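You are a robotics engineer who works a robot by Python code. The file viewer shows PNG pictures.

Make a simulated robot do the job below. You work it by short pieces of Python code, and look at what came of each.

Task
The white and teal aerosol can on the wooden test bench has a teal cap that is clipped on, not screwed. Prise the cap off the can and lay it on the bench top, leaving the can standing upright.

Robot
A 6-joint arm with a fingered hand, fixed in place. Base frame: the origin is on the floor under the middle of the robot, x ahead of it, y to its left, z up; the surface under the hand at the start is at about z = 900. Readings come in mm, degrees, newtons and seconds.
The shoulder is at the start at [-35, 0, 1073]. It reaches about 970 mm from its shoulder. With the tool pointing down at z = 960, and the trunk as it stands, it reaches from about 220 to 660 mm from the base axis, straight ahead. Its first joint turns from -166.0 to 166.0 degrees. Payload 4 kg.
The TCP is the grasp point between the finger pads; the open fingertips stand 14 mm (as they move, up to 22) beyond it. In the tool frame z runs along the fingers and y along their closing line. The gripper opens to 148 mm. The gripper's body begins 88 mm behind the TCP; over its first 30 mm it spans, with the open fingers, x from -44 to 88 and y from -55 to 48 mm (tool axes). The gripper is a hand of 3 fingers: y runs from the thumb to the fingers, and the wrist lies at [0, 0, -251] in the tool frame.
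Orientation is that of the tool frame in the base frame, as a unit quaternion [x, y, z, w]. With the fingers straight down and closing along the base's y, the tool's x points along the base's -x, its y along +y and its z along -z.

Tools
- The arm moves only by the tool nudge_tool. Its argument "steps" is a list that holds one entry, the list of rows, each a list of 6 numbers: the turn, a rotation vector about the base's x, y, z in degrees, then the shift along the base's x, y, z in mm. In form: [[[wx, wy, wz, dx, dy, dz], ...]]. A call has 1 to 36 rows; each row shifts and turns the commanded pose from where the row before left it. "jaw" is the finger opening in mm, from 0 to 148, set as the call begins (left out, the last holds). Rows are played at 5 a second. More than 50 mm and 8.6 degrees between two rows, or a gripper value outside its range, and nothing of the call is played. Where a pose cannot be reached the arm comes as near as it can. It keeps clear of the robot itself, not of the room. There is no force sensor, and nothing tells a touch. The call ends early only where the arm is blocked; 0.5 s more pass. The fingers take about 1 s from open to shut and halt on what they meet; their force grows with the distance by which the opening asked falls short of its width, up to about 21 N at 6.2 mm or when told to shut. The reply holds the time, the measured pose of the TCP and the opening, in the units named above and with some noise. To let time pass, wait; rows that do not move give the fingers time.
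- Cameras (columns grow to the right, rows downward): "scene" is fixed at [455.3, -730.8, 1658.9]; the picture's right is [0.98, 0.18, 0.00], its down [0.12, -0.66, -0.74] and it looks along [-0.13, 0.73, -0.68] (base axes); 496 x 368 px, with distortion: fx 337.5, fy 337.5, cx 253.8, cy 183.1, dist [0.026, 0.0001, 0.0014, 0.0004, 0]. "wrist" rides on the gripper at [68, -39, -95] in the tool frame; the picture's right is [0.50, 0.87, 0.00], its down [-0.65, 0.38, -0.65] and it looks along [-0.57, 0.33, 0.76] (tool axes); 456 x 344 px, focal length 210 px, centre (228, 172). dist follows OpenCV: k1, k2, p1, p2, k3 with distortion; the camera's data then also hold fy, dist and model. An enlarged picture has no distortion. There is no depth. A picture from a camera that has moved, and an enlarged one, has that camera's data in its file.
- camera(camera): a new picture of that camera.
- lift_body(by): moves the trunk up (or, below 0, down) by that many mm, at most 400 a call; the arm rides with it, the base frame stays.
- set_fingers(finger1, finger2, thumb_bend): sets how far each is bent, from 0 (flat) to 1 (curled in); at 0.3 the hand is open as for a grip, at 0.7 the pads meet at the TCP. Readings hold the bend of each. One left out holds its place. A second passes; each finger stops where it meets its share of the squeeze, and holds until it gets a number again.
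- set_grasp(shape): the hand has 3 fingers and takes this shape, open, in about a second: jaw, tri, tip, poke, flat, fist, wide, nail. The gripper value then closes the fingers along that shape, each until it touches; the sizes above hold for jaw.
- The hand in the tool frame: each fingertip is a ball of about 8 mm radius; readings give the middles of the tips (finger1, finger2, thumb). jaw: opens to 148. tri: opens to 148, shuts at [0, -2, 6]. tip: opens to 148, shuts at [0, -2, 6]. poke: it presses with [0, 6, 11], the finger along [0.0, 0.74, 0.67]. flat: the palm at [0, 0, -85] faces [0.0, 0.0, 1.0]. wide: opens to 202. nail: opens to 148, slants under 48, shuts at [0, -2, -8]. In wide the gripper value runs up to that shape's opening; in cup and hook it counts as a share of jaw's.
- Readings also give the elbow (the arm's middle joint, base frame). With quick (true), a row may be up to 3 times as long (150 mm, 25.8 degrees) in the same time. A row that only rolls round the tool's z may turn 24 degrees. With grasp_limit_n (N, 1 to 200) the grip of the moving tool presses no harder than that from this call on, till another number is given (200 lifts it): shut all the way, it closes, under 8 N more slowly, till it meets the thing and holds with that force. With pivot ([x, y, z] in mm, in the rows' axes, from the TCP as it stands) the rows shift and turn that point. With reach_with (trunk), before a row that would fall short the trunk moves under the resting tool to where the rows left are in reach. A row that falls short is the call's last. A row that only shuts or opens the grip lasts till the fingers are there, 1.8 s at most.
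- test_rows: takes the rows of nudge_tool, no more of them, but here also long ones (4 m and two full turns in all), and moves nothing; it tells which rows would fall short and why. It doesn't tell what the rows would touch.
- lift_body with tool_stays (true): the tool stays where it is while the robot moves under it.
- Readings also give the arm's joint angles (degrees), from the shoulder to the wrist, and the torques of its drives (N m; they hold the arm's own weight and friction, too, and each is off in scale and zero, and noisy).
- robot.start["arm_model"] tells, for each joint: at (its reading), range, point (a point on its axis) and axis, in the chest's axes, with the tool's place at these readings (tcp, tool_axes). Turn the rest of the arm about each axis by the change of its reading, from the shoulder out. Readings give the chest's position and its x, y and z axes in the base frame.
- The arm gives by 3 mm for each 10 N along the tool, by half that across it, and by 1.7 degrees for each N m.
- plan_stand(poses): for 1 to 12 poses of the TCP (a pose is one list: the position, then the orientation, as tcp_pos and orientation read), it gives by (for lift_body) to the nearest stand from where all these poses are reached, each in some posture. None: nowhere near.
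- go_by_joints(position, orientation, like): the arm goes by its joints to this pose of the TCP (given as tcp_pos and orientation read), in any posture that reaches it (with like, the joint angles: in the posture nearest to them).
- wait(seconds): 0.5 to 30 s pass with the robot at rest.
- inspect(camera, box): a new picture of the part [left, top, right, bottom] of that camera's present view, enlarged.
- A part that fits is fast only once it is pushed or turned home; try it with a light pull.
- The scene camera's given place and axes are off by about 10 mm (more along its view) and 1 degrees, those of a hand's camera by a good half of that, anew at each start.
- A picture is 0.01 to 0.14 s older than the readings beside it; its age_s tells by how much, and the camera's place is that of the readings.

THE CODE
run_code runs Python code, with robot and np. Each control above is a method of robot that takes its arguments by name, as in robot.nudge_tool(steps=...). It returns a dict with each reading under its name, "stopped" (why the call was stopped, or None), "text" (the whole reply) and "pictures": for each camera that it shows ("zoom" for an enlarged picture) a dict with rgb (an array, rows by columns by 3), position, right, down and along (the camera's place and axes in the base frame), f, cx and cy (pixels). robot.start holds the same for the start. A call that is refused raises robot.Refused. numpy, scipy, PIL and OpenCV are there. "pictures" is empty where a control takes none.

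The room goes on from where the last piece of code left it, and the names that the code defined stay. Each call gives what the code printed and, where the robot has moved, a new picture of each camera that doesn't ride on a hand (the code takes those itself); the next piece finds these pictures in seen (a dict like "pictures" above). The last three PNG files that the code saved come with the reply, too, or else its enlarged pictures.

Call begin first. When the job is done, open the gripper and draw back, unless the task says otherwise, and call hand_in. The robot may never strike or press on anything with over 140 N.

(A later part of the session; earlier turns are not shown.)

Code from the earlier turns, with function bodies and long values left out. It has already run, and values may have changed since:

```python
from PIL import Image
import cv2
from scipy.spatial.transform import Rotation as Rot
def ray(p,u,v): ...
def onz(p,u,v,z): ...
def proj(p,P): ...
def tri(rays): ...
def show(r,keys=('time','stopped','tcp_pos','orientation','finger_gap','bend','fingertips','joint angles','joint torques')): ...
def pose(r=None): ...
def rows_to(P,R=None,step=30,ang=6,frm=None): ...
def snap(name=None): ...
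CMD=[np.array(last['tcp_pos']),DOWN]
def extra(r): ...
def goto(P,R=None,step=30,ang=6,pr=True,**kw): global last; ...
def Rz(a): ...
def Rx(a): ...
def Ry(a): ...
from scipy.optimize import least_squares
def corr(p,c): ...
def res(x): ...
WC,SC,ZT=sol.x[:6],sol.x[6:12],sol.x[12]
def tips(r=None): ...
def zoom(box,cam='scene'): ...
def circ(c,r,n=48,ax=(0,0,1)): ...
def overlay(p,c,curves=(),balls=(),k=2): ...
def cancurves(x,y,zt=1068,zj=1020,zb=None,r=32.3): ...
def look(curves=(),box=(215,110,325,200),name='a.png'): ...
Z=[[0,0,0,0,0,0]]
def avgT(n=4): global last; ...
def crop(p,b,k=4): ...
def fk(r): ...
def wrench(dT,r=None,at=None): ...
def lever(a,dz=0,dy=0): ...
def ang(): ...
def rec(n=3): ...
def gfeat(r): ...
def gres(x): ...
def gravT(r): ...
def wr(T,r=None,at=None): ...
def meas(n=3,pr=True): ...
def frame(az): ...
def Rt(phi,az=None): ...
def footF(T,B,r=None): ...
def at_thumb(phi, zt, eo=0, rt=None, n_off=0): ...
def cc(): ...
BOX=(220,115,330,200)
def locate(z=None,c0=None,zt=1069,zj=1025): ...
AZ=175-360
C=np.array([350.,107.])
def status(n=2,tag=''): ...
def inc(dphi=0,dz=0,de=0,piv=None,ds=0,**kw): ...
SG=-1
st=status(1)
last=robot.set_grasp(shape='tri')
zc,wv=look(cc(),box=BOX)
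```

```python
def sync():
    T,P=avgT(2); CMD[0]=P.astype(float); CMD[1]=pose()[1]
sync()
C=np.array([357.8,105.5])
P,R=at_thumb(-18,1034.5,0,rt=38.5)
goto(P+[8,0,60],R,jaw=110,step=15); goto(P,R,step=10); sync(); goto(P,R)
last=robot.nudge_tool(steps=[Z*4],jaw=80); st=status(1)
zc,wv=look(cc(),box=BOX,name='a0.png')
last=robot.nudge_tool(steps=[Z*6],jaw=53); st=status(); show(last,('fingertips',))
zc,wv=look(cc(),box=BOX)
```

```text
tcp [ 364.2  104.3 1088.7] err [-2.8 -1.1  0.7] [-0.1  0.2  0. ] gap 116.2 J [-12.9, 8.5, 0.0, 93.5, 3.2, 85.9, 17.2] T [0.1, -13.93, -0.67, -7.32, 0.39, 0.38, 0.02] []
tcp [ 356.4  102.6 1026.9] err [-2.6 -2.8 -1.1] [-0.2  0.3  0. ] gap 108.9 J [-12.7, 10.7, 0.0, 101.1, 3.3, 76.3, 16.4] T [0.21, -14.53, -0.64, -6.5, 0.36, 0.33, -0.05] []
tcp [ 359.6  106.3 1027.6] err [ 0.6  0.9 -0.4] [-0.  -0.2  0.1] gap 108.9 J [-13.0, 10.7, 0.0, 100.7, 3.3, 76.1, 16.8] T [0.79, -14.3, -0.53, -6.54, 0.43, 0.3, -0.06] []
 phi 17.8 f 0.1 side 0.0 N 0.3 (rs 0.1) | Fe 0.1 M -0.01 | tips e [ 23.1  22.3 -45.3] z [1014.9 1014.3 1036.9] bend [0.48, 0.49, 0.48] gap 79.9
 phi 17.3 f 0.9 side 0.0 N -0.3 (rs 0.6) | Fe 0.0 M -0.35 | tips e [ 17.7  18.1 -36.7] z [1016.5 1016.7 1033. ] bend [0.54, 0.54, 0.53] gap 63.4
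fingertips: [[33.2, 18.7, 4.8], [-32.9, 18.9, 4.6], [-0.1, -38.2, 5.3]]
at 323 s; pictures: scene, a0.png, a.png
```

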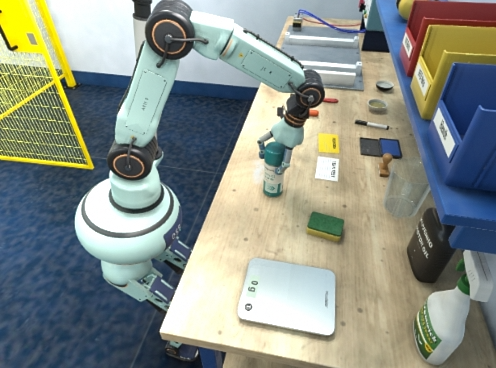

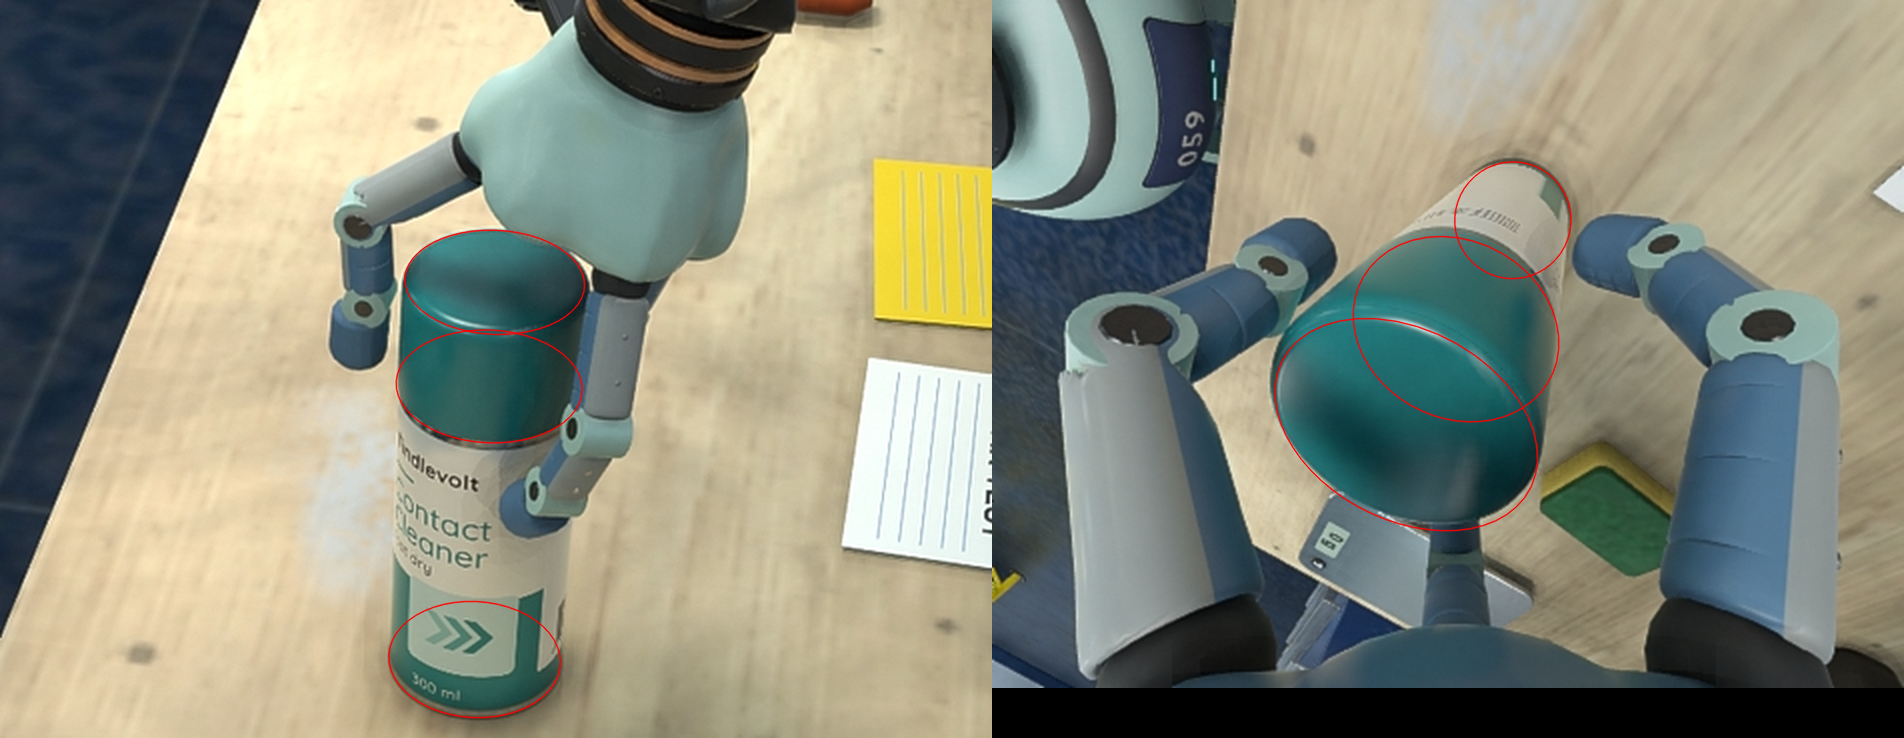

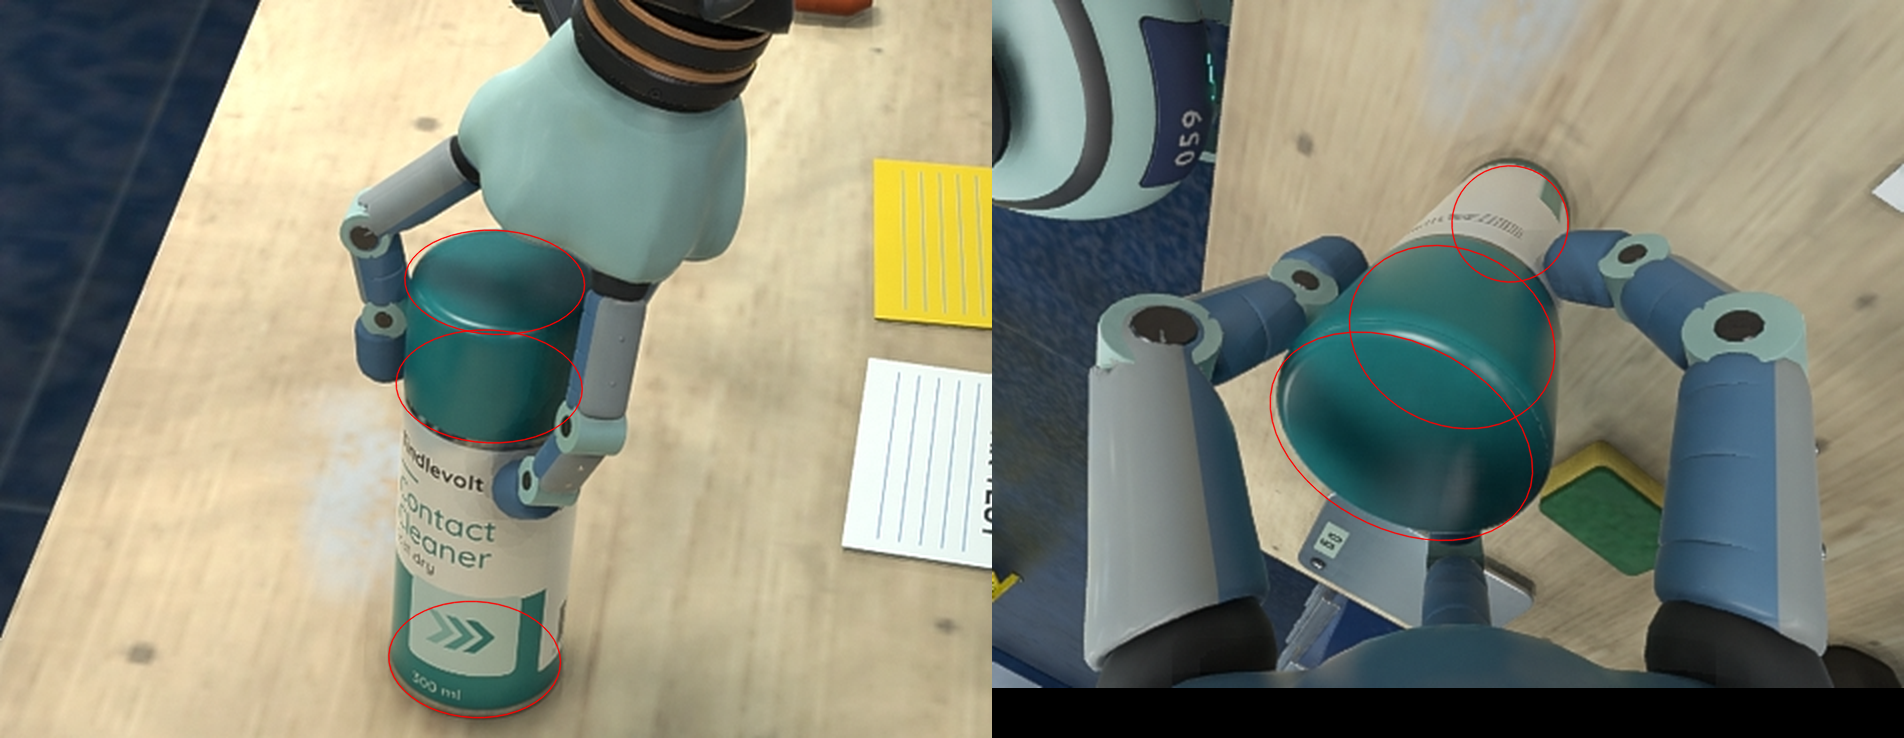

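```python
g0=last['finger_gap']
inc(dz=-4,de=-0.5); st=status(); inc(dz=-3,de=-0.5); st=status()
tl=[]
for i in range(7):
    piv=0.5*(st['tips'][0]+st['tips'][1])
    fprev=st['f']
    inc(1.0,dz=float(np.clip((st['N']-17)/2.2,-2,1.5)),de=-0.3,piv=piv); st=status()
    if st['tips'][:2,2].min()<1008 or st['f']<fprev-2.5 or last['finger_gap']<g0-2.5: break
show(last,('fingertips',))
zc,wv=look(cc(),box=BOX)
```

```text
phi 17.3 f -0.2 side 0.2 N 6.4 (rs 0.9) | Fe 0.4 M -0.03 | tips e [ 16.3  16.7 -38.1] z [1016.5 1016.6 1032.9] bend [0.54, 0.54, 0.53] gap 63.5
 phi 17.0 f 0.2 side -0.0 N 12.1 (rs 1.0) | Fe 2.0 M 0.04 | tips e [ 15.7  16.1 -38.8] z [1015.8 1016.  1032. ] bend [0.54, 0.54, 0.53] gap 63.6
 phi 17.8 f 0.2 side 0.3 N 15.5 (rs 2.0) | Fe 2.5 M 0.05 | tips e [ 16.1  15.9 -38.9] z [1016.5 1016.  1033. ] bend [0.54, 0.54, 0.52] gap 64.2
 phi 18.5 f 1.1 side -0.0 N 14.3 (rs 1.2) | Fe 2.9 M -0.18 | tips e [ 15.7  17.  -39. ] z [1016.2 1016.3 1033.4] bend [0.54, 0.54, 0.52] gap 64.7
 phi 19.2 f 0.9 side -0.3 N 17.0 (rs 0.8) | Fe 2.2 M -0.34 | tips e [ 15.5  15.2 -39. ] z [1015.4 1014.8 1033.5] bend [0.54, 0.54, 0.52] gap 64.4
 phi 21.8 f 1.5 side -0.4 N 16.6 (rs 2.1) | Fe 5.2 M 0.19 | tips e [ 12.7  14.  -35.1] z [1015.4 1015.6 1035. ] bend [0.55, 0.55, 0.53] gap 63.1
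 phi 22.6 f 1.5 side -0.9 N 15.4 (rs 1.9) | Fe 4.6 M 0.08 | tips e [ 12.9  13.5 -34.2] z [1013.9 1014.4 1033.9] bend [0.55, 0.55, 0.53] gap 63.0
 phi 23.4 f 1.7 side -0.5 N 17.8 (rs 2.3) | Fe 6.2 M 0.30 | tips e [ 14.3  13.8 -33.9] z [1014.6 1014.4 1035. ] bend [0.55, 0.55, 0.53] gap 62.9
 phi 24.3 f 1.5 side -0.5 N 12.6 (rs 1.6) | Fe 4.3 M 0.09 | tips e [ 14.5  14.1 -33.4] z [1014.4 1014.4 1035.6] bend [0.55, 0.55, 0.53] gap 63.0
fingertips: [[32.4, 16.3, 3.3], [-34.6, 15.8, 3.7], [0.5, -36.1, 3.8]]
at 338 s; pictures: scene, a.png
```

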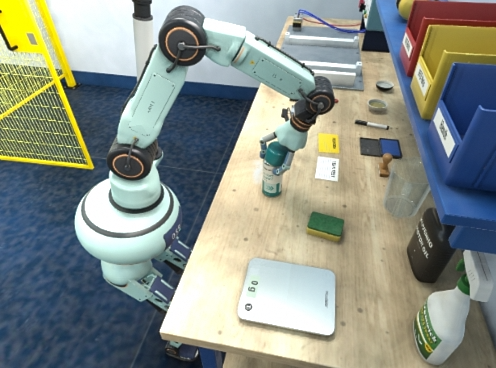

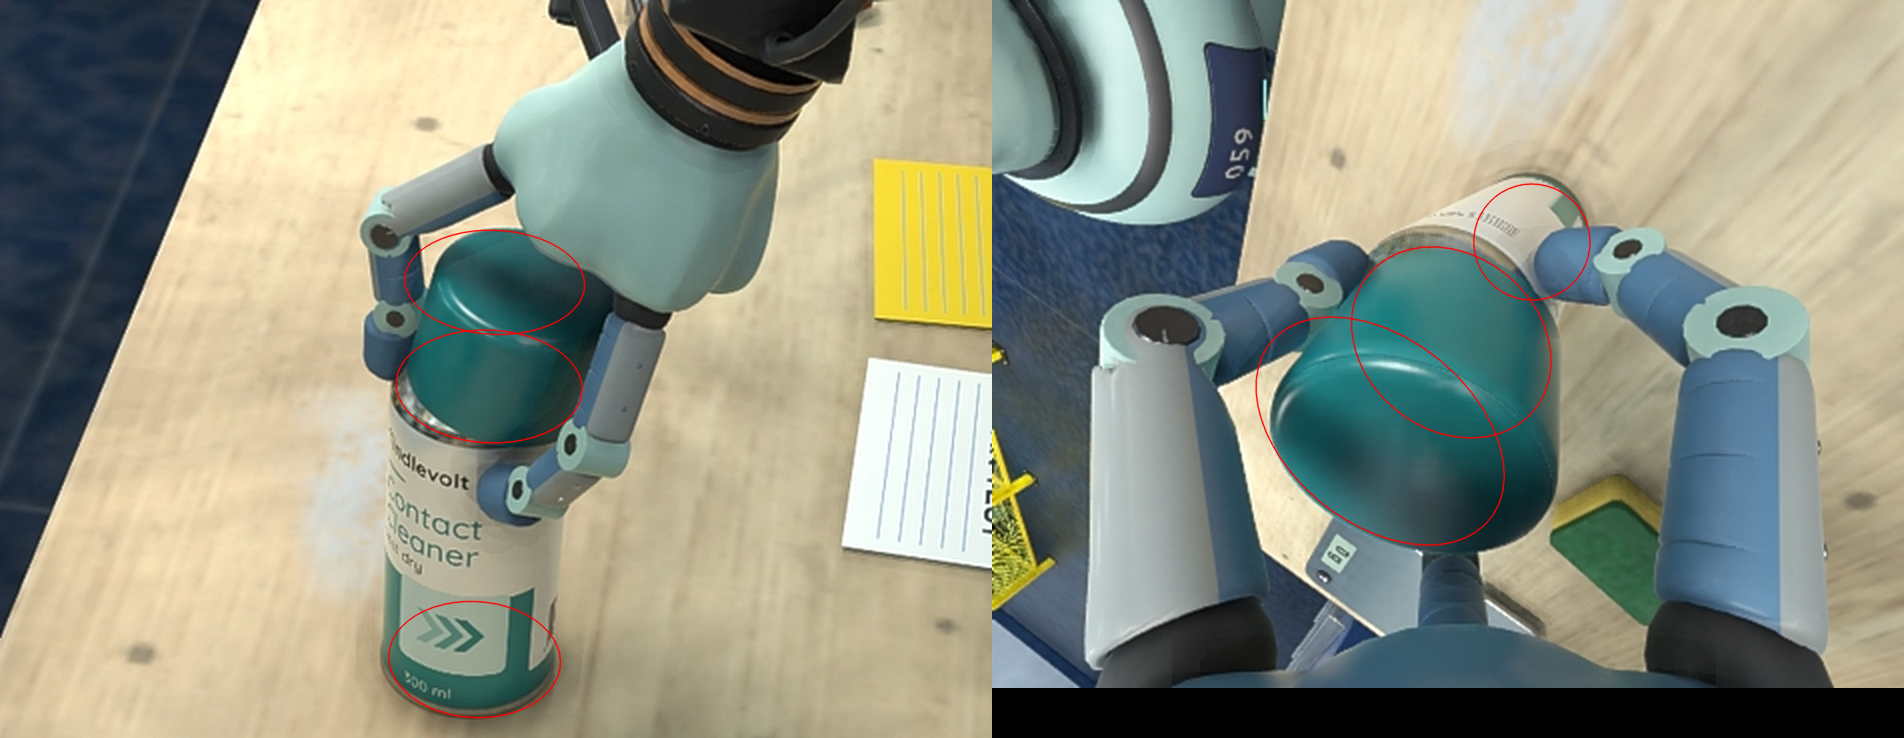

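```python
za=zoom((250,125,310,170)); zb=zoom((140,90,320,226),'wrist')
up=lambda p,k=2: np.array(Image.fromarray(p['rgb']).resize((p['rgb'].shape[1]*k,p['rgb'].shape[0]*k),Image.LANCZOS))
def side(*ims):
    H=max(m.shape[0] for m in ims); return np.hstack([np.pad(m,((0,H-m.shape[0]),(0,0),(0,0))) for m in ims])
Image.fromarray(side(up(za),up(zb))).save('b.png')
```

```text
at 338 s; pictures: b.png
```

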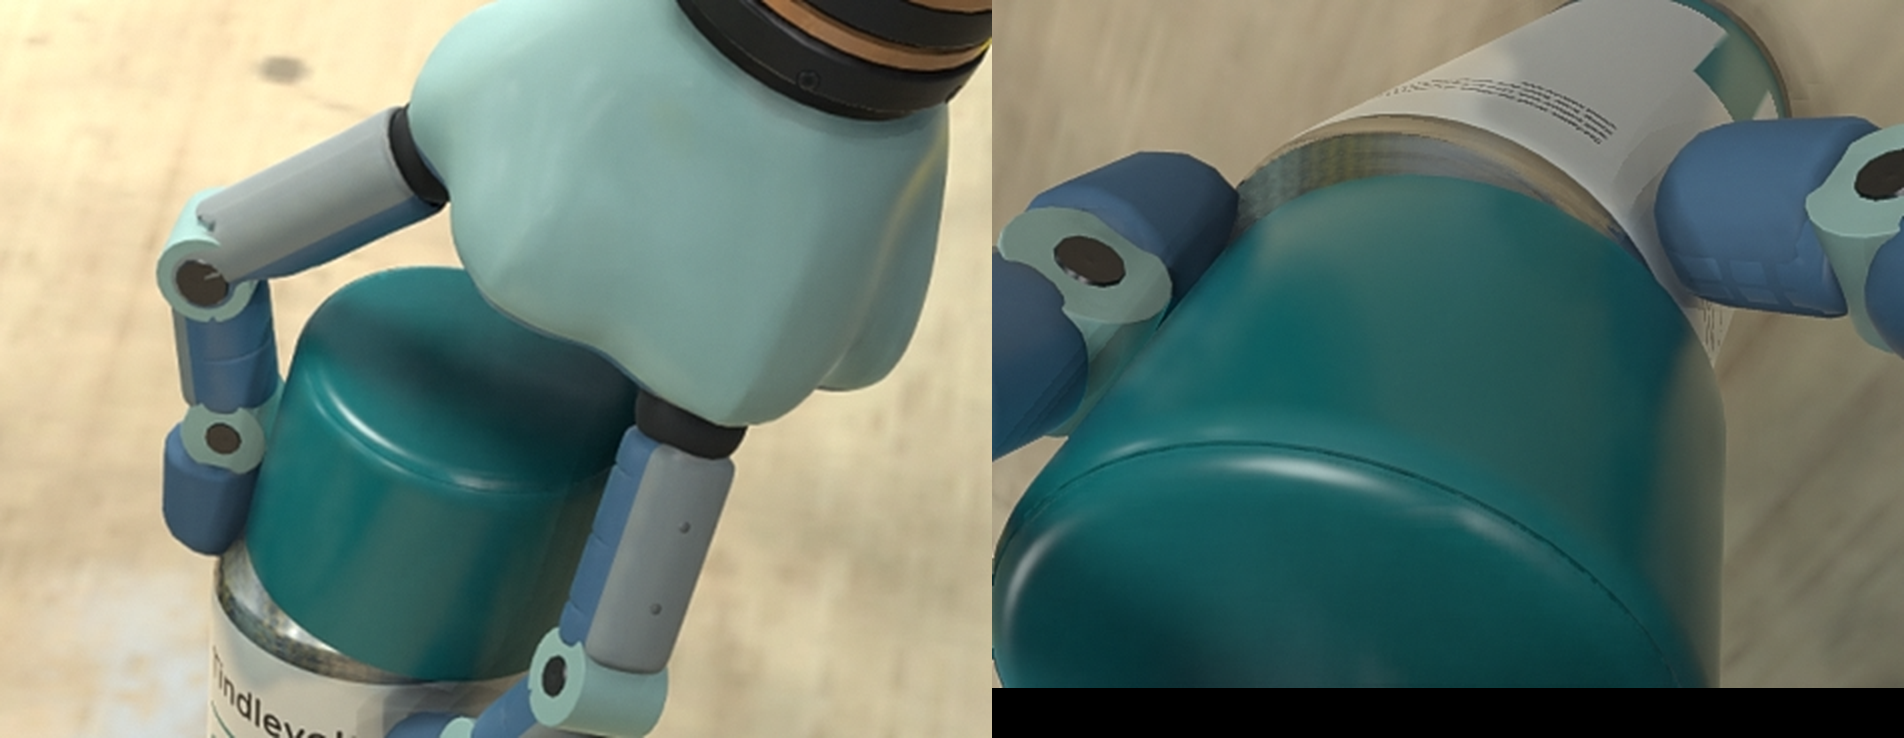

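```python
inc(dz=2.5); st=status(1); inc(dz=2); st=status()
tl=[]
for j in (58,63,68,74,82):
    last=robot.nudge_tool(steps=[Z*4],jaw=j); st=status(1,tag=str(j))
    tl.append(zoom((245,125,305,200))['rgb'])
Image.fromarray(np.hstack(tl)).save('t.png')
zc,wv=look((),box=BOX)
```

```text
phi 24.3 f 2.2 side 0.7 N 10.4 (rs 1.9) | Fe 4.8 M 0.02 | tips e [ 14.3  13.8 -32.7] z [1014.6 1014.6 1034.5] bend [0.55, 0.55, 0.53] gap 62.4
 phi 24.4 f 1.8 side 0.4 N 5.2 (rs 0.9) | Fe 2.3 M -0.28 | tips e [ 12.2  12.2 -34.3] z [1014.4 1015.4 1035.4] bend [0.55, 0.55, 0.54] gap 62.2
58 phi 24.5 f 1.6 side 0.5 N 6.2 (rs 0.6) | Fe 2.3 M -0.22 | tips e [ 12.8  13.  -34.2] z [1014.8 1014.8 1035.8] bend [0.55, 0.54, 0.54] gap 61.7
63 phi 24.9 f 0.3 side 0.1 N 3.1 (rs 0.7) | Fe 1.3 M 0.08 | tips e [ 12.6  12.  -36.3] z [1013.4 1011.4 1034.9] bend [0.54, 0.54, 0.53] gap 64.5
68 phi 24.9 f 0.1 side 0.2 N 0.9 (rs 0.9) | Fe 1.7 M 0.34 | tips e [ 14.1  13.6 -36.3] z [1011.9 1012.4 1036. ] bend [0.53, 0.53, 0.52] gap 67.4
74 phi 24.9 f 0.1 side -0.0 N 0.1 (rs 0.5) | Fe -0.2 M -0.07 | tips e [ 17.   17.2 -43.8] z [1008.8 1008.2 1036.7] bend [0.5, 0.5, 0.5] gap 73.9
82 phi 24.9 f 0.2 side -0.1 N 0.3 (rs 0.3) | Fe -0.0 M -0.08 | tips e [ 17.4  18.3 -47.6] z [1008.8 1008.4 1037.8] bend [0.48, 0.48, 0.48] gap 81.1
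at 349 s; pictures: scene, a.png
```

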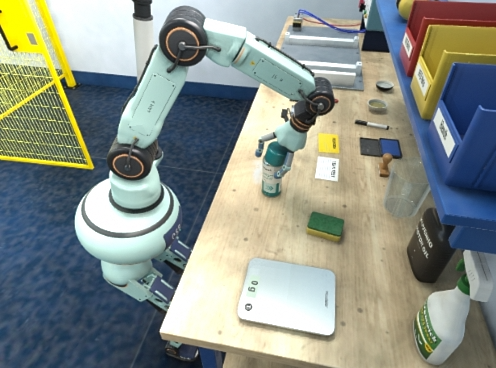

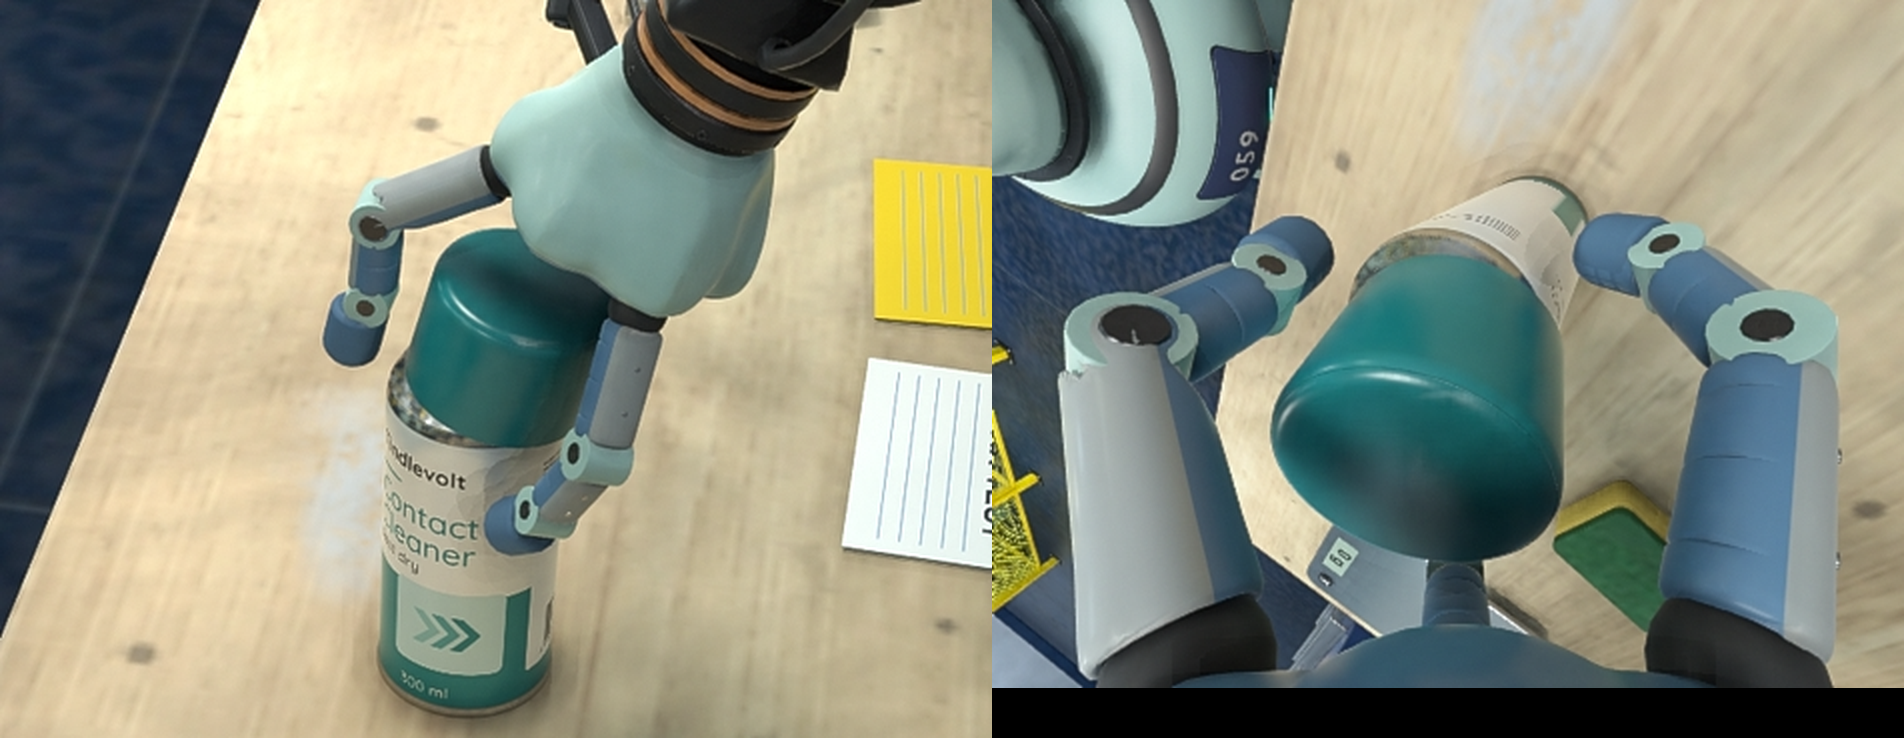

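```python
last=robot.nudge_tool(steps=[Z*4],jaw=105); st=status(1)
zc=zoom(BOX); wv=robot.camera(camera='wrist')['pictures']['wrist']
def capcurves(x):
    ax=Rot.from_rotvec([x[3],x[4],0],degrees=True).apply([0,0,1]); b=np.array(x[:3])
    return [circ(b,31.3,ax=ax),circ(b+41*ax,31.3,ax=ax),circ(b+44*ax,28.3,ax=ax)],ax
def tealpts(p,uv):
    hsv=cv2.cvtColor(p['rgb'],cv2.COLOR_RGB2HSV)
    m=((hsv[...,0]>78)&(hsv[...,0]<96)&(hsv[...,1]>90)).astype(np.uint8)
    m=cv2.morphologyEx(m,cv2.MORPH_OPEN,np.ones((3,3),np.uint8))
    n,lab,stt,cen=cv2.connectedComponentsWithStats(m); ys,xs=np.nonzero(lab==lab[uv[1],uv[0]]); return np.c_[xs,ys]+0.5
ps=tealpts(zc,(235,190)); pw=tealpts(wv,(215,155))
D=lambda A: np.array([[np.cos(a),np.sin(a)] for a in np.radians(A)])
ds=D([90,110,130,150,170,190,210,230,250,270]); dw=D(np.arange(0,360,20))
def f(x):
    cv_,ax=capcurves(x); Q=np.vstack(cv_)
    return np.r_[(proj(corr(zc,SC),Q)@ds.T).max(0)-(ps@ds.T).max(0)-.5, (proj(corr(wv,WC),Q)@dw.T).max(0)-(pw@dw.T).max(0)-.5]
so=least_squares(f,[361,105,1030,0,11],loss='soft_l1'); print(so.x,so.fun)
CAP=so.x
cv_,cax=capcurves(CAP); print(cax)
zc,wv=look(cv_+[circ([354.5,105,896],31.5)],box=BOX)
```

```text
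phi 24.9 f 0.1 side -0.0 N 0.0 (rs 0.3) | Fe -0.4 M -0.13 | tips e [ 23.8  24.1 -57.6] z [1005.6 1004.9 1042.7] bend [0.42, 0.42, 0.43] gap 101.7
[ 357.69  105.91 1027.27    3.2    12.58] [-2.6  -0.94 -0.08  0.85  2.28  4.88  4.21  3.31  1.36  0.73  0.36 -0.45  0.93  0.02 -1.84 -0.13 -1.36 -0.76 -1.64  0.09 -1.12  0.27 -1.34 -2.79 -3.35 -2.99 -1.48  5.09]
[ 0.22 -0.06  0.97]
at 351 s; pictures: scene, a.png
```

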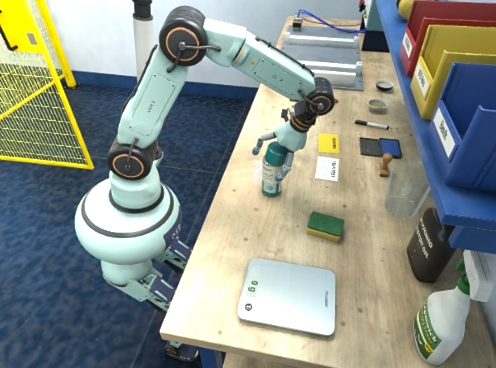

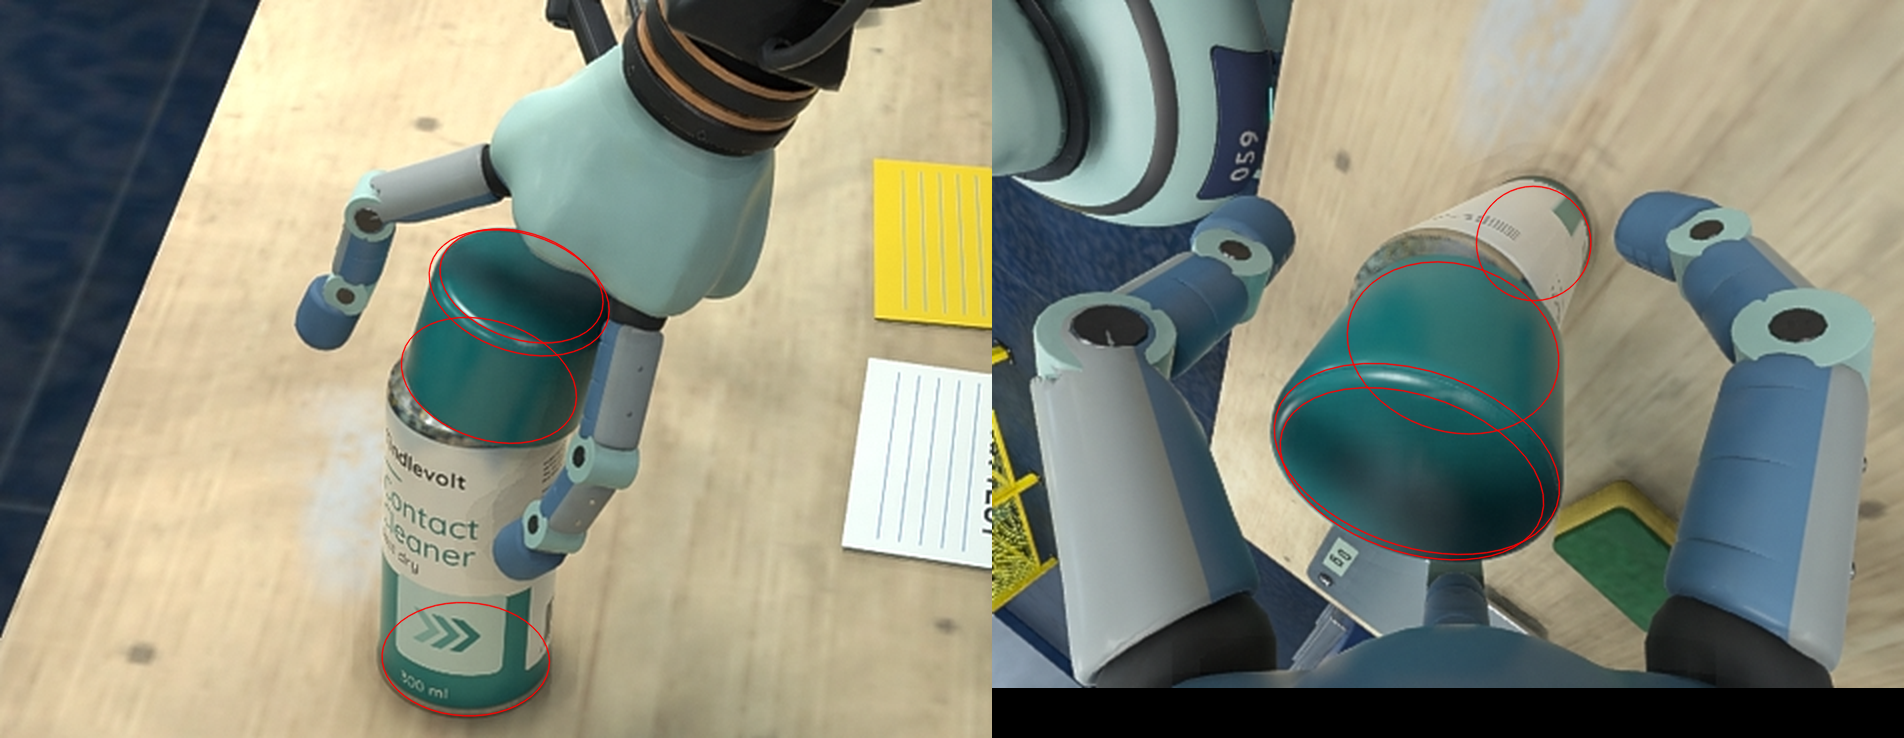

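```python
sync()
Pg=np.array([365,104.6,1057.]); Rg=Rt(-12.5)
goto(Pg,Rg,step=5,ang=2); sync(); goto(Pg,Rg)
last=robot.nudge_tool(steps=[Z*4],jaw=78); st=status(1)
zc,wv=look(cv_,box=BOX,name='a0.png')
```

```text
tcp [ 364.5  103.  1058. ] err [-0.5 -1.6  1. ] [-0.1 -0.1  0. ] gap 101.7 J [-13.7, 6.2, 0.0, 101.0, 1.6, 75.1, 18.0] T [0.03, -12.95, -0.66, -6.84, 0.26, 0.22, -0.01] []
tcp [ 364.9  104.6 1057. ] err [-0.1  0.   0. ] [ 0.2  0.  -0.2] gap 101.7 J [-13.6, 6.4, 0.0, 101.0, 2.0, 75.0, 18.1] T [0.18, -12.58, -0.6, -7.41, 0.3, 0.35, 0.0] []
 phi 12.4 f -0.0 side -0.0 N 0.2 (rs 0.4) | Fe -0.5 M -0.13 | tips e [ 29.2  28.2 -39.5] z [1047. 1046. 1061.] bend [0.49, 0.49, 0.49] gap 77.0
at 358 s; pictures: scene, a0.png
```

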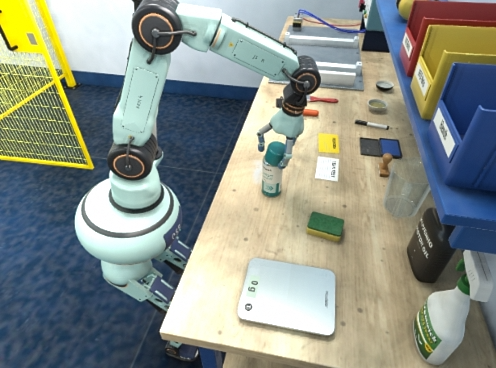

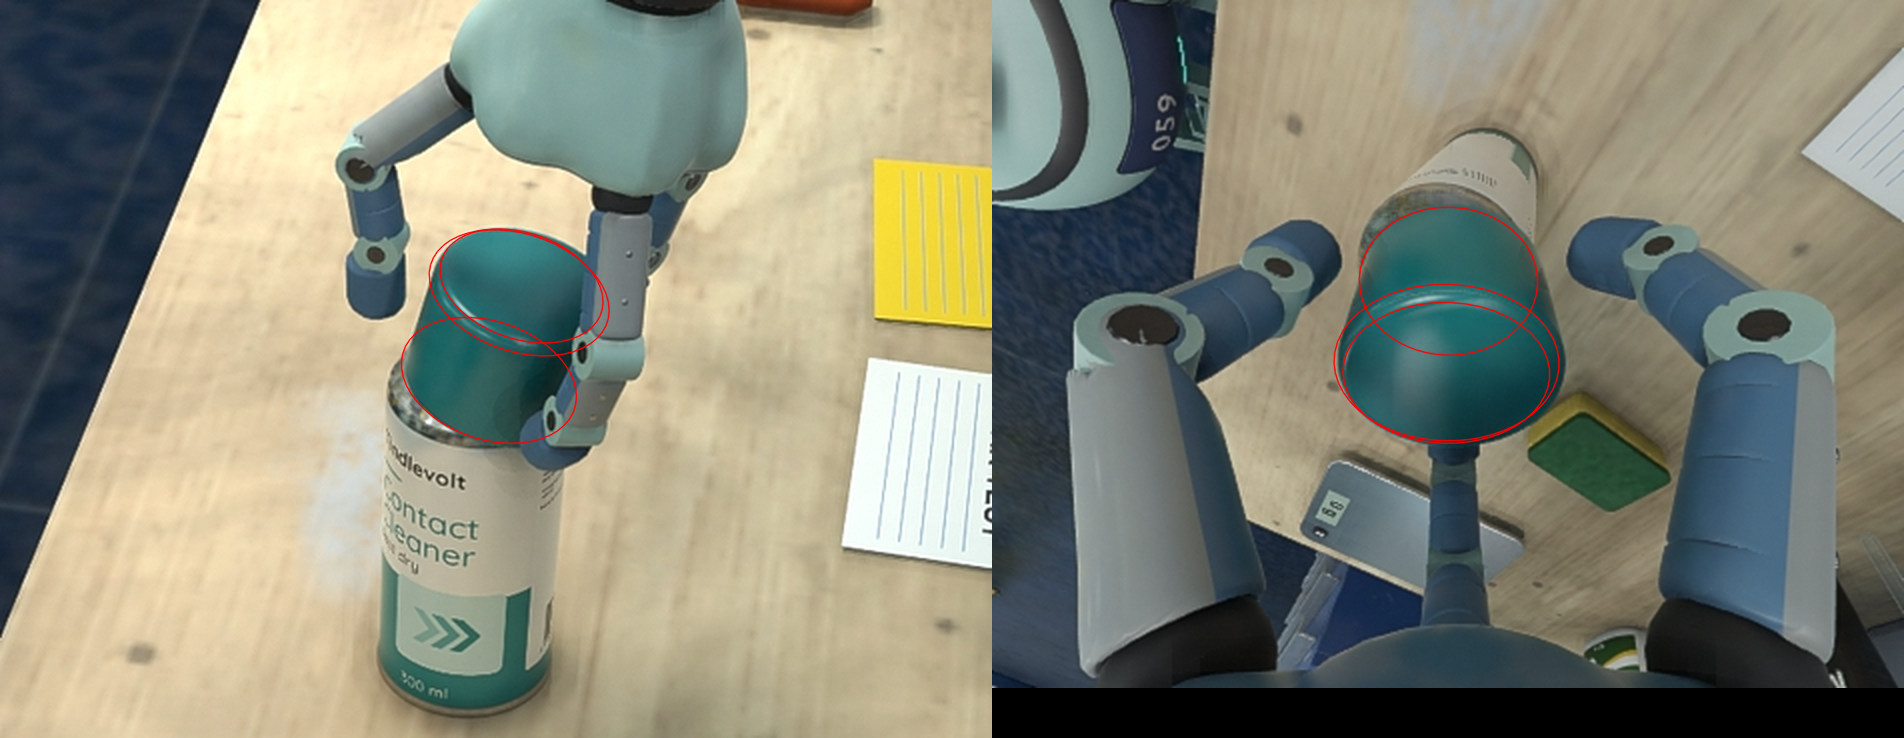

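```python
last=robot.nudge_tool(steps=[Z*4],jaw=68,grasp_limit_n=10); st=status(1)
last=robot.nudge_tool(steps=[Z*6],jaw=50,grasp_limit_n=10); st=status(); show(last,('fingertips',))
goto(Pg+[0.5,0,10],step=2); st=status()
zc,wv=look(cv_+[circ([354.5,105,896],31.5)],box=BOX)
```

```text
phi 12.4 f 0.0 side -0.0 N -0.0 (rs 0.2) | Fe 0.2 M 0.04 | tips e [ 27.2  27.4 -34.1] z [1047.1 1046.1 1060.4] bend [0.52, 0.52, 0.52] gap 67.4
 phi 12.4 f 0.0 side 0.0 N 0.1 (rs 0.1) | Fe 0.1 M 0.00 | tips e [ 25.6  25.3 -31.1] z [1047.2 1046.8 1059.4] bend [0.54, 0.54, 0.53] gap 61.0
fingertips: [[31.9, 19.6, 5.9], [-33.5, 19.6, 6.0], [0.6, -38.3, 5.9]]
tcp [ 364.1  104.3 1065.8] err [-1.4 -0.3 -1.2] [ 0.2 -0.2 -0.2] gap 61.1 J [-13.7, 5.9, 0.0, 100.1, 2.0, 76.3, 18.2] T [0.4, -13.28, -0.61, -7.4, 0.35, 0.38, -0.01] []
 phi 12.4 f 0.1 side -0.0 N 0.1 (rs 0.2) | Fe 0.2 M 0.02 | tips e [ 24.4  24.1 -32.3] z [1056.  1055.6 1068.2] bend [0.54, 0.54, 0.53] gap 61.1
at 365 s; pictures: scene, a.png
```

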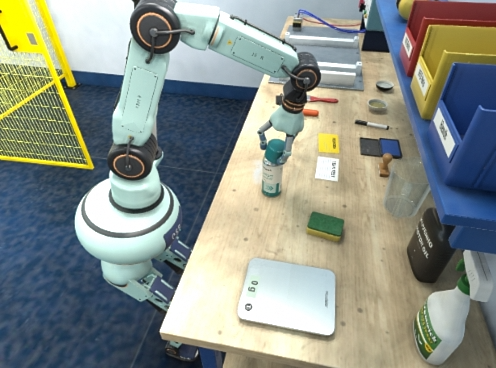

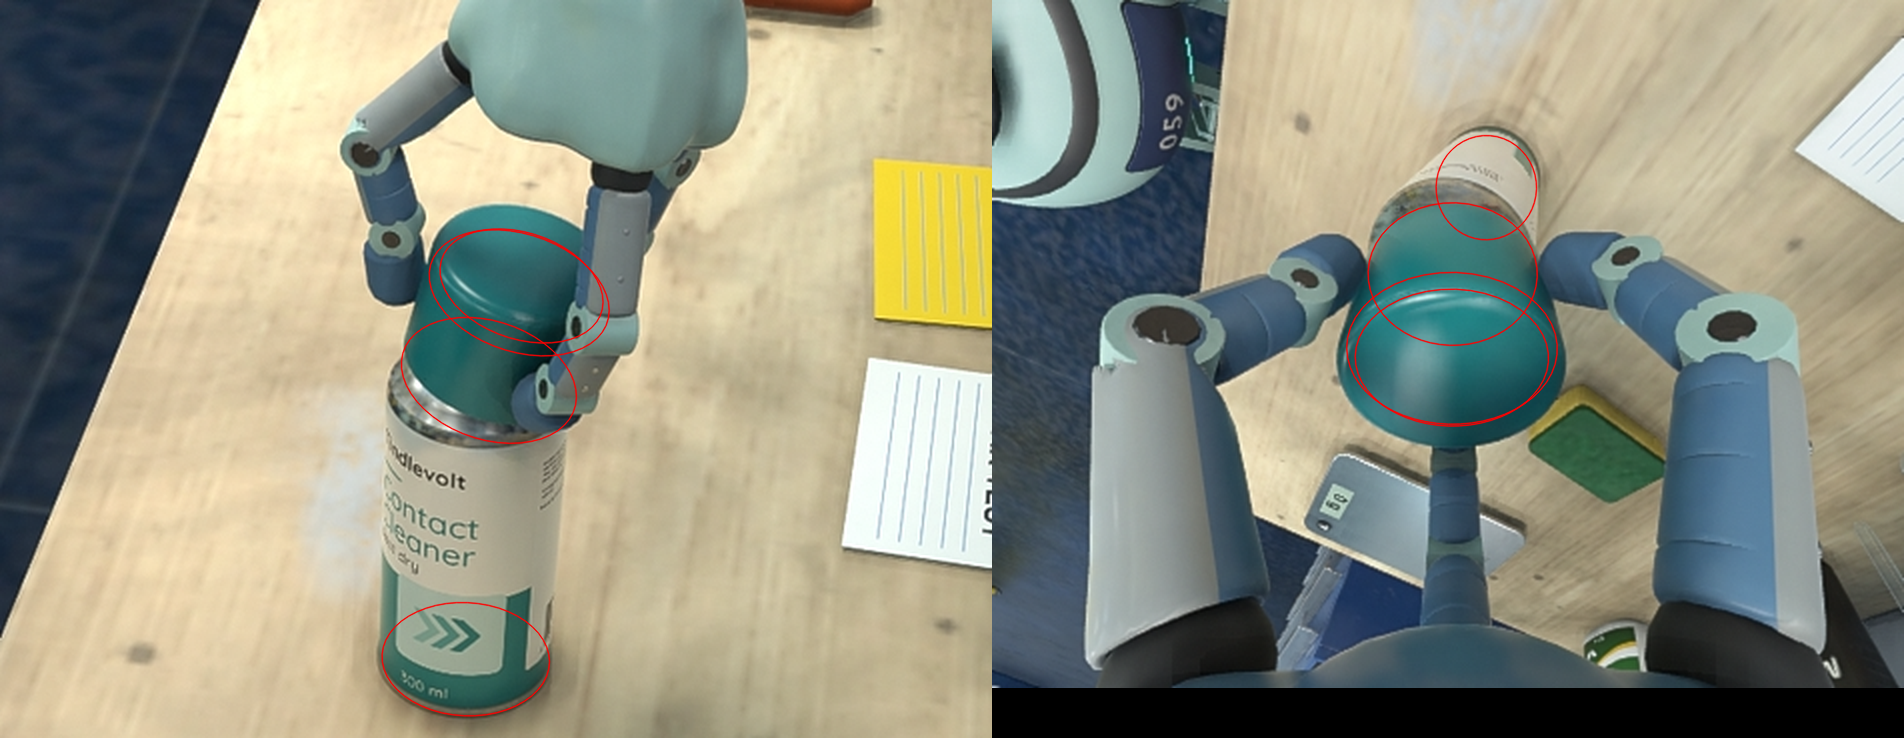

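```python
goto(Pg+[0,0,35],step=5); st=status(1)
goto(Pg+[0,0,85],step=10)
goto([405,250,1135],Rt(0),step=20,ang=3)
zc,wv=look((),box=(215,90,345,205),name='a0.png')
goto([405,250,965],step=20); sync(); goto([405,250,965],Rt(0)); meas(2); show(last,('fingertips',))
zc,wv=look([circ([405,250,896],31.3)],box=(230,100,340,200))
```

```text
tcp [ 363.7  105.3 1092.3] err [-1.3  0.7  0.3] [ 0.2 -0.2 -0.2] gap 61.1 J [-14.0, 4.5, 0.0, 97.4, 2.0, 80.4, 18.6] T [0.93, -12.91, -0.63, -7.41, 0.39, 0.38, -0.07] []
 phi 12.4 f 0.1 side 0.0 N 0.4 (rs 0.6) | Fe -1.0 M -0.27 | tips e [ 23.8  23.5 -32.9] z [1082.5 1082.1 1094.7] bend [0.54, 0.54, 0.53] gap 61.1
tcp [ 364.8  104.8 1140.5] err [-0.2  0.2 -1.5] [ 0.3 -0.1 -0.3] gap 61.3 J [-14.1, 3.2, 0.0, 91.0, 2.0, 88.1, 19.0] T [0.25, -11.91, -0.63, -7.73, 0.37, 0.36, -0.01] []
tcp [ 403.8  250.1 1133.6] err [-1.2  0.1 -1.4] [ 0.3 -0.  -0.2] gap 61.3 J [-33.3, 10.6, 0.0, 82.5, -5.1, 78.7, 39.0] T [-0.27, -14.66, -0.74, -7.6, 0.39, -0.02, -0.02] []
tcp [403.2 252.5 965.5] err [-1.8  2.5  0.5] [ 0.4 -0.1 -0.1] gap 61.3 J [-31.5, 18.6, 0.0, 99.3, -5.8, 53.8, 39.7] T [-0.72, -15.96, -0.51, -6.64, 0.22, -0.02, -0.01] []
tcp [406.7 248.9 963.9] err [ 1.7 -1.1 -1.1] [-0.1 -0.1 -0.1] gap 61.3 J [-31.4, 19.0, 0.0, 98.9, -6.3, 53.9, 39.8] T [-0.12, -15.77, -0.58, -7.05, 0.34, 0.13, -0.06] []
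P [406.8 248.9 963.9] F [-0.1  0.   0.2] M [-0.02 -0.04 -0.01] bend [0.54, 0.54, 0.53] gap 61.3
fingertips: [[32.4, 17.7, 6.9], [-34.5, 18.5, 6.6], [0.6, -38.3, 5.9]]
at 375 s; pictures: scene, a0.png, a.png
```

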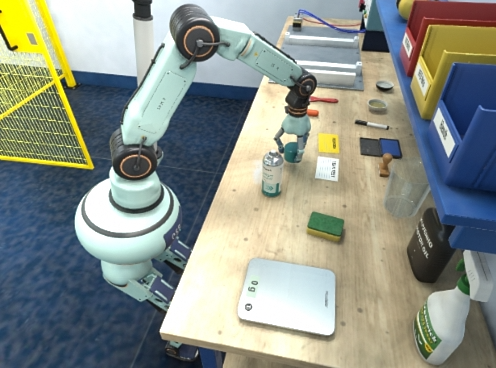

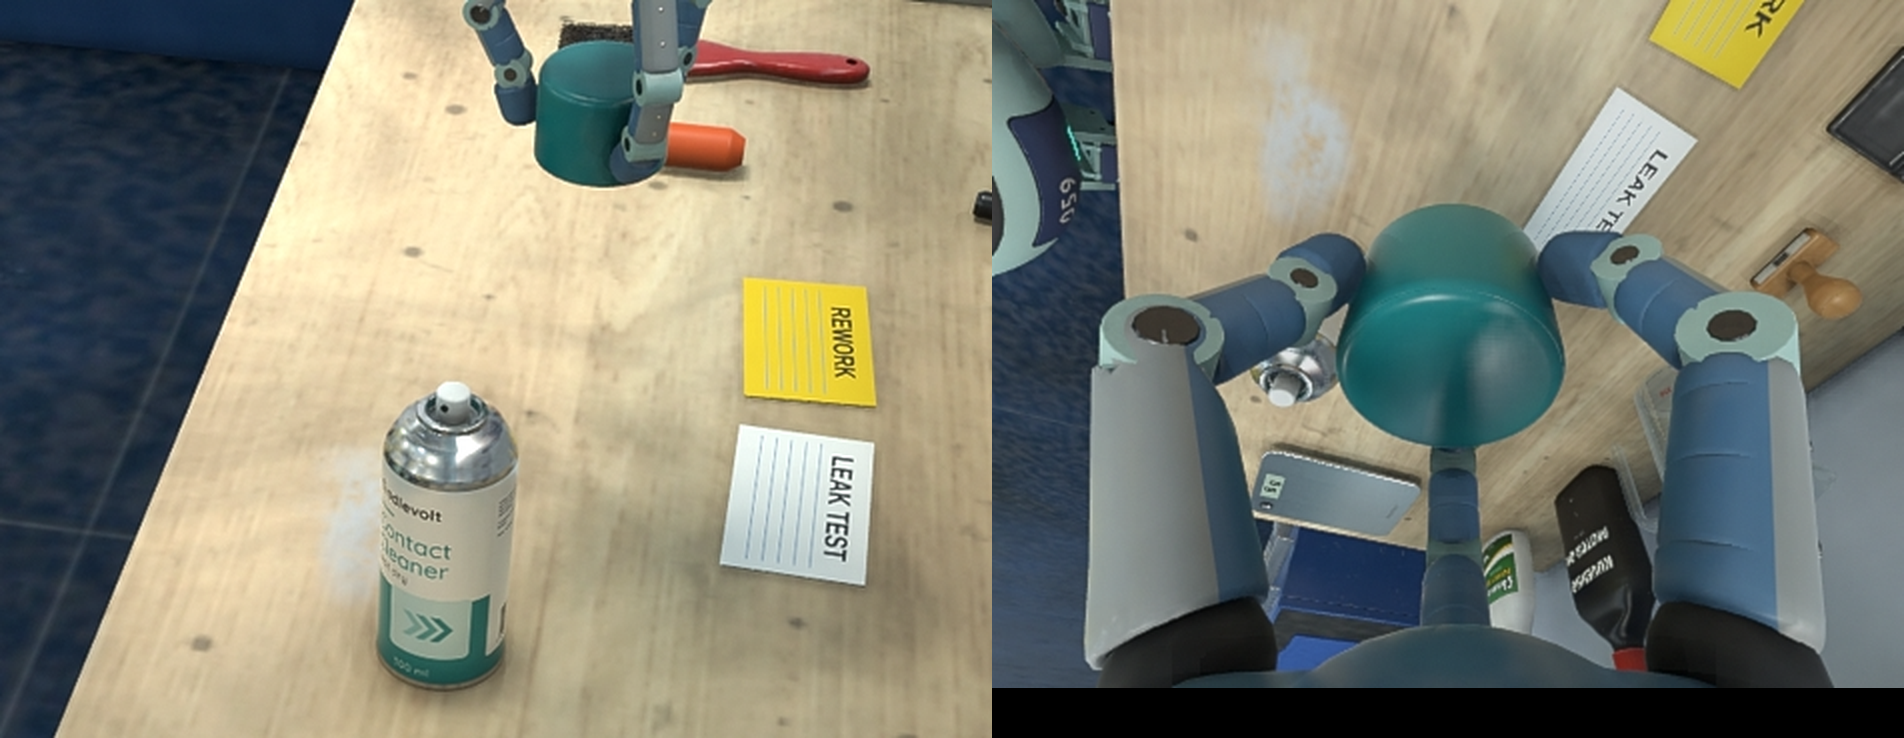

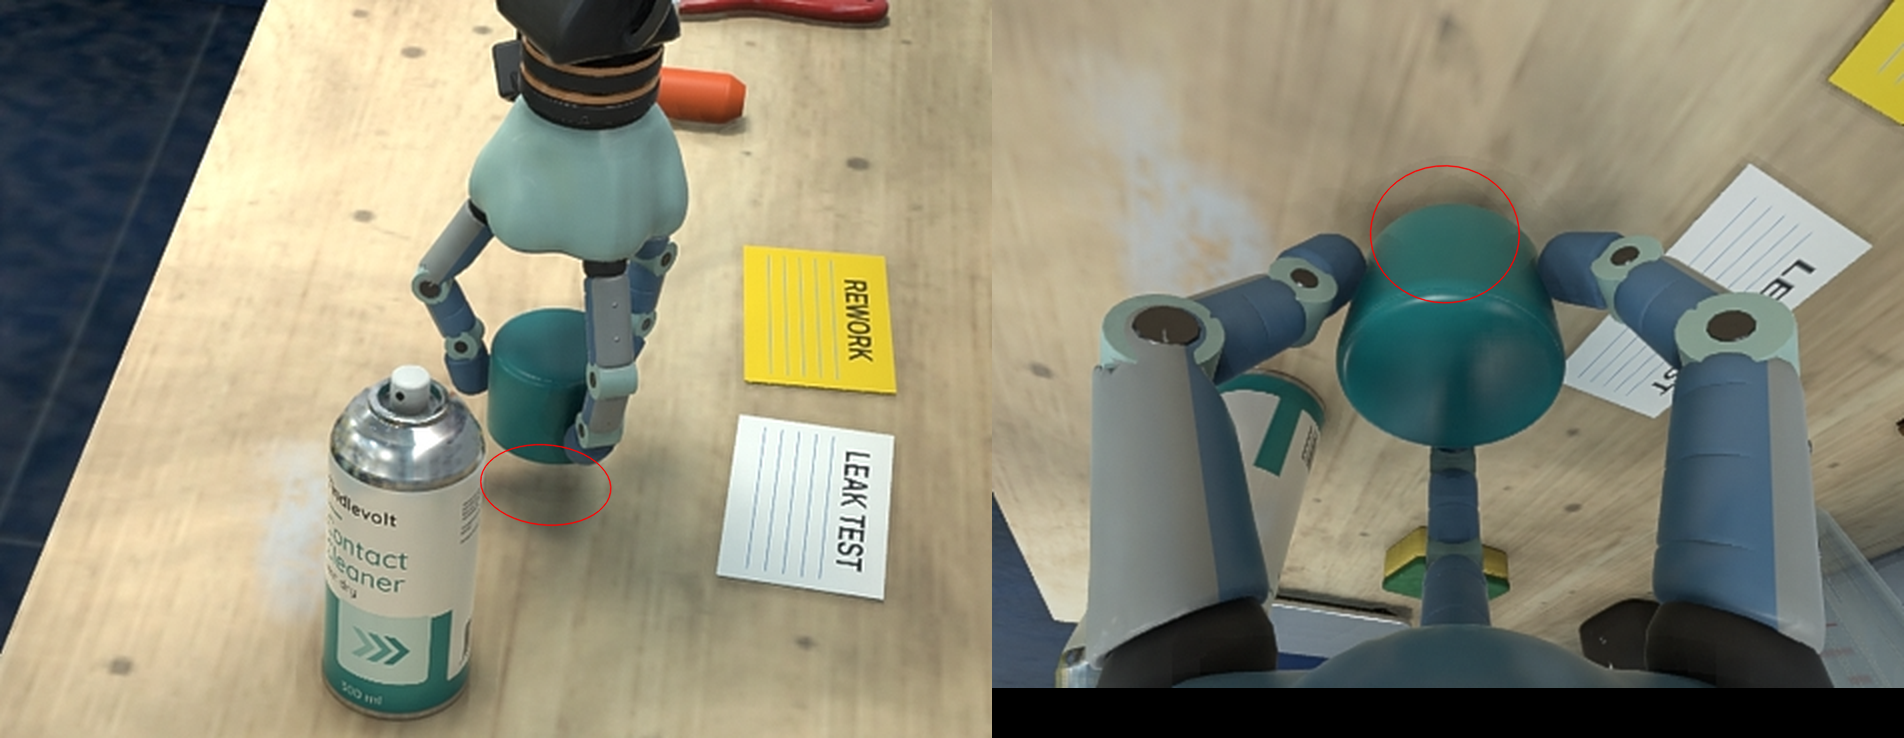

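```python
goto([405,250,938],step=6); w0=meas(2)
for zz in np.arange(936,918,-1.5):
    goto([405,250,zz],step=1.5,pr=False); w=meas(1)
    if w[2]-w0[2]>1.8: break
zc,wv=look((),box=(250,115,330,180),name='a0.png')
```

```text
tcp [405.5 249.  936. ] err [ 0.5 -1.  -2. ] [-0.2 -0.1 -0.1] gap 61.3 J [-30.9, 21.1, 0.0, 100.7, -6.6, 50.0, 40.0] T [-0.41, -16.33, -0.61, -6.3, 0.28, -0.02, -0.03] []
P [405.3 249.  936.2] F [-0.2 -0.1  0. ] M [ 0.02 -0.08 -0.01] bend [0.54, 0.54, 0.53] gap 61.3
P [407.  247.9 934.8] F [0.  0.  0.1] M [-0.01  0.01 -0.01] bend [0.54, 0.54, 0.53] gap 60.1
P [406.4 249.8 932.9] F [0.1 0.  0.3] M [-0.01  0.07 -0.01] bend [0.54, 0.54, 0.53] gap 60.1
P [405.3 248.9 930.8] F [-0.3 -0.2  0.1] M [ 0.06 -0.08 -0.01] bend [0.54, 0.54, 0.53] gap 60.2
P [407.6 249.9 929. ] F [0.2 0.1 0. ] M [-0.02  0.02 -0.02] bend [0.54, 0.54, 0.53] gap 60.2
P [407.9 249.1 928. ] F [-0.  -0.1  0.1] M [ 0.03 -0.03 -0.02] bend [0.54, 0.54, 0.53] gap 60.6
P [406.  250.3 927.3] F [0.  0.  0.3] M [-0.   -0.01 -0.02] bend [0.54, 0.54, 0.53] gap 60.7
P [406.8 247.9 925.7] F [-0.  -0.4  0.2] M [ 0.09 -0.03 -0.01] bend [0.54, 0.54, 0.53] gap 60.7
P [407.4 248.8 925.2] F [-0.2 -0.2  1.5] M [ 0.02 -0.12 -0.02] bend [0.54, 0.54, 0.53] gap 60.7
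P [407.4 249.4 924.3] F [-0.   0.6  4.5] M [-0.09  0.06  0.01] bend [0.54, 0.54, 0.53] gap 60.9
at 387 s; pictures: scene, a0.png
```

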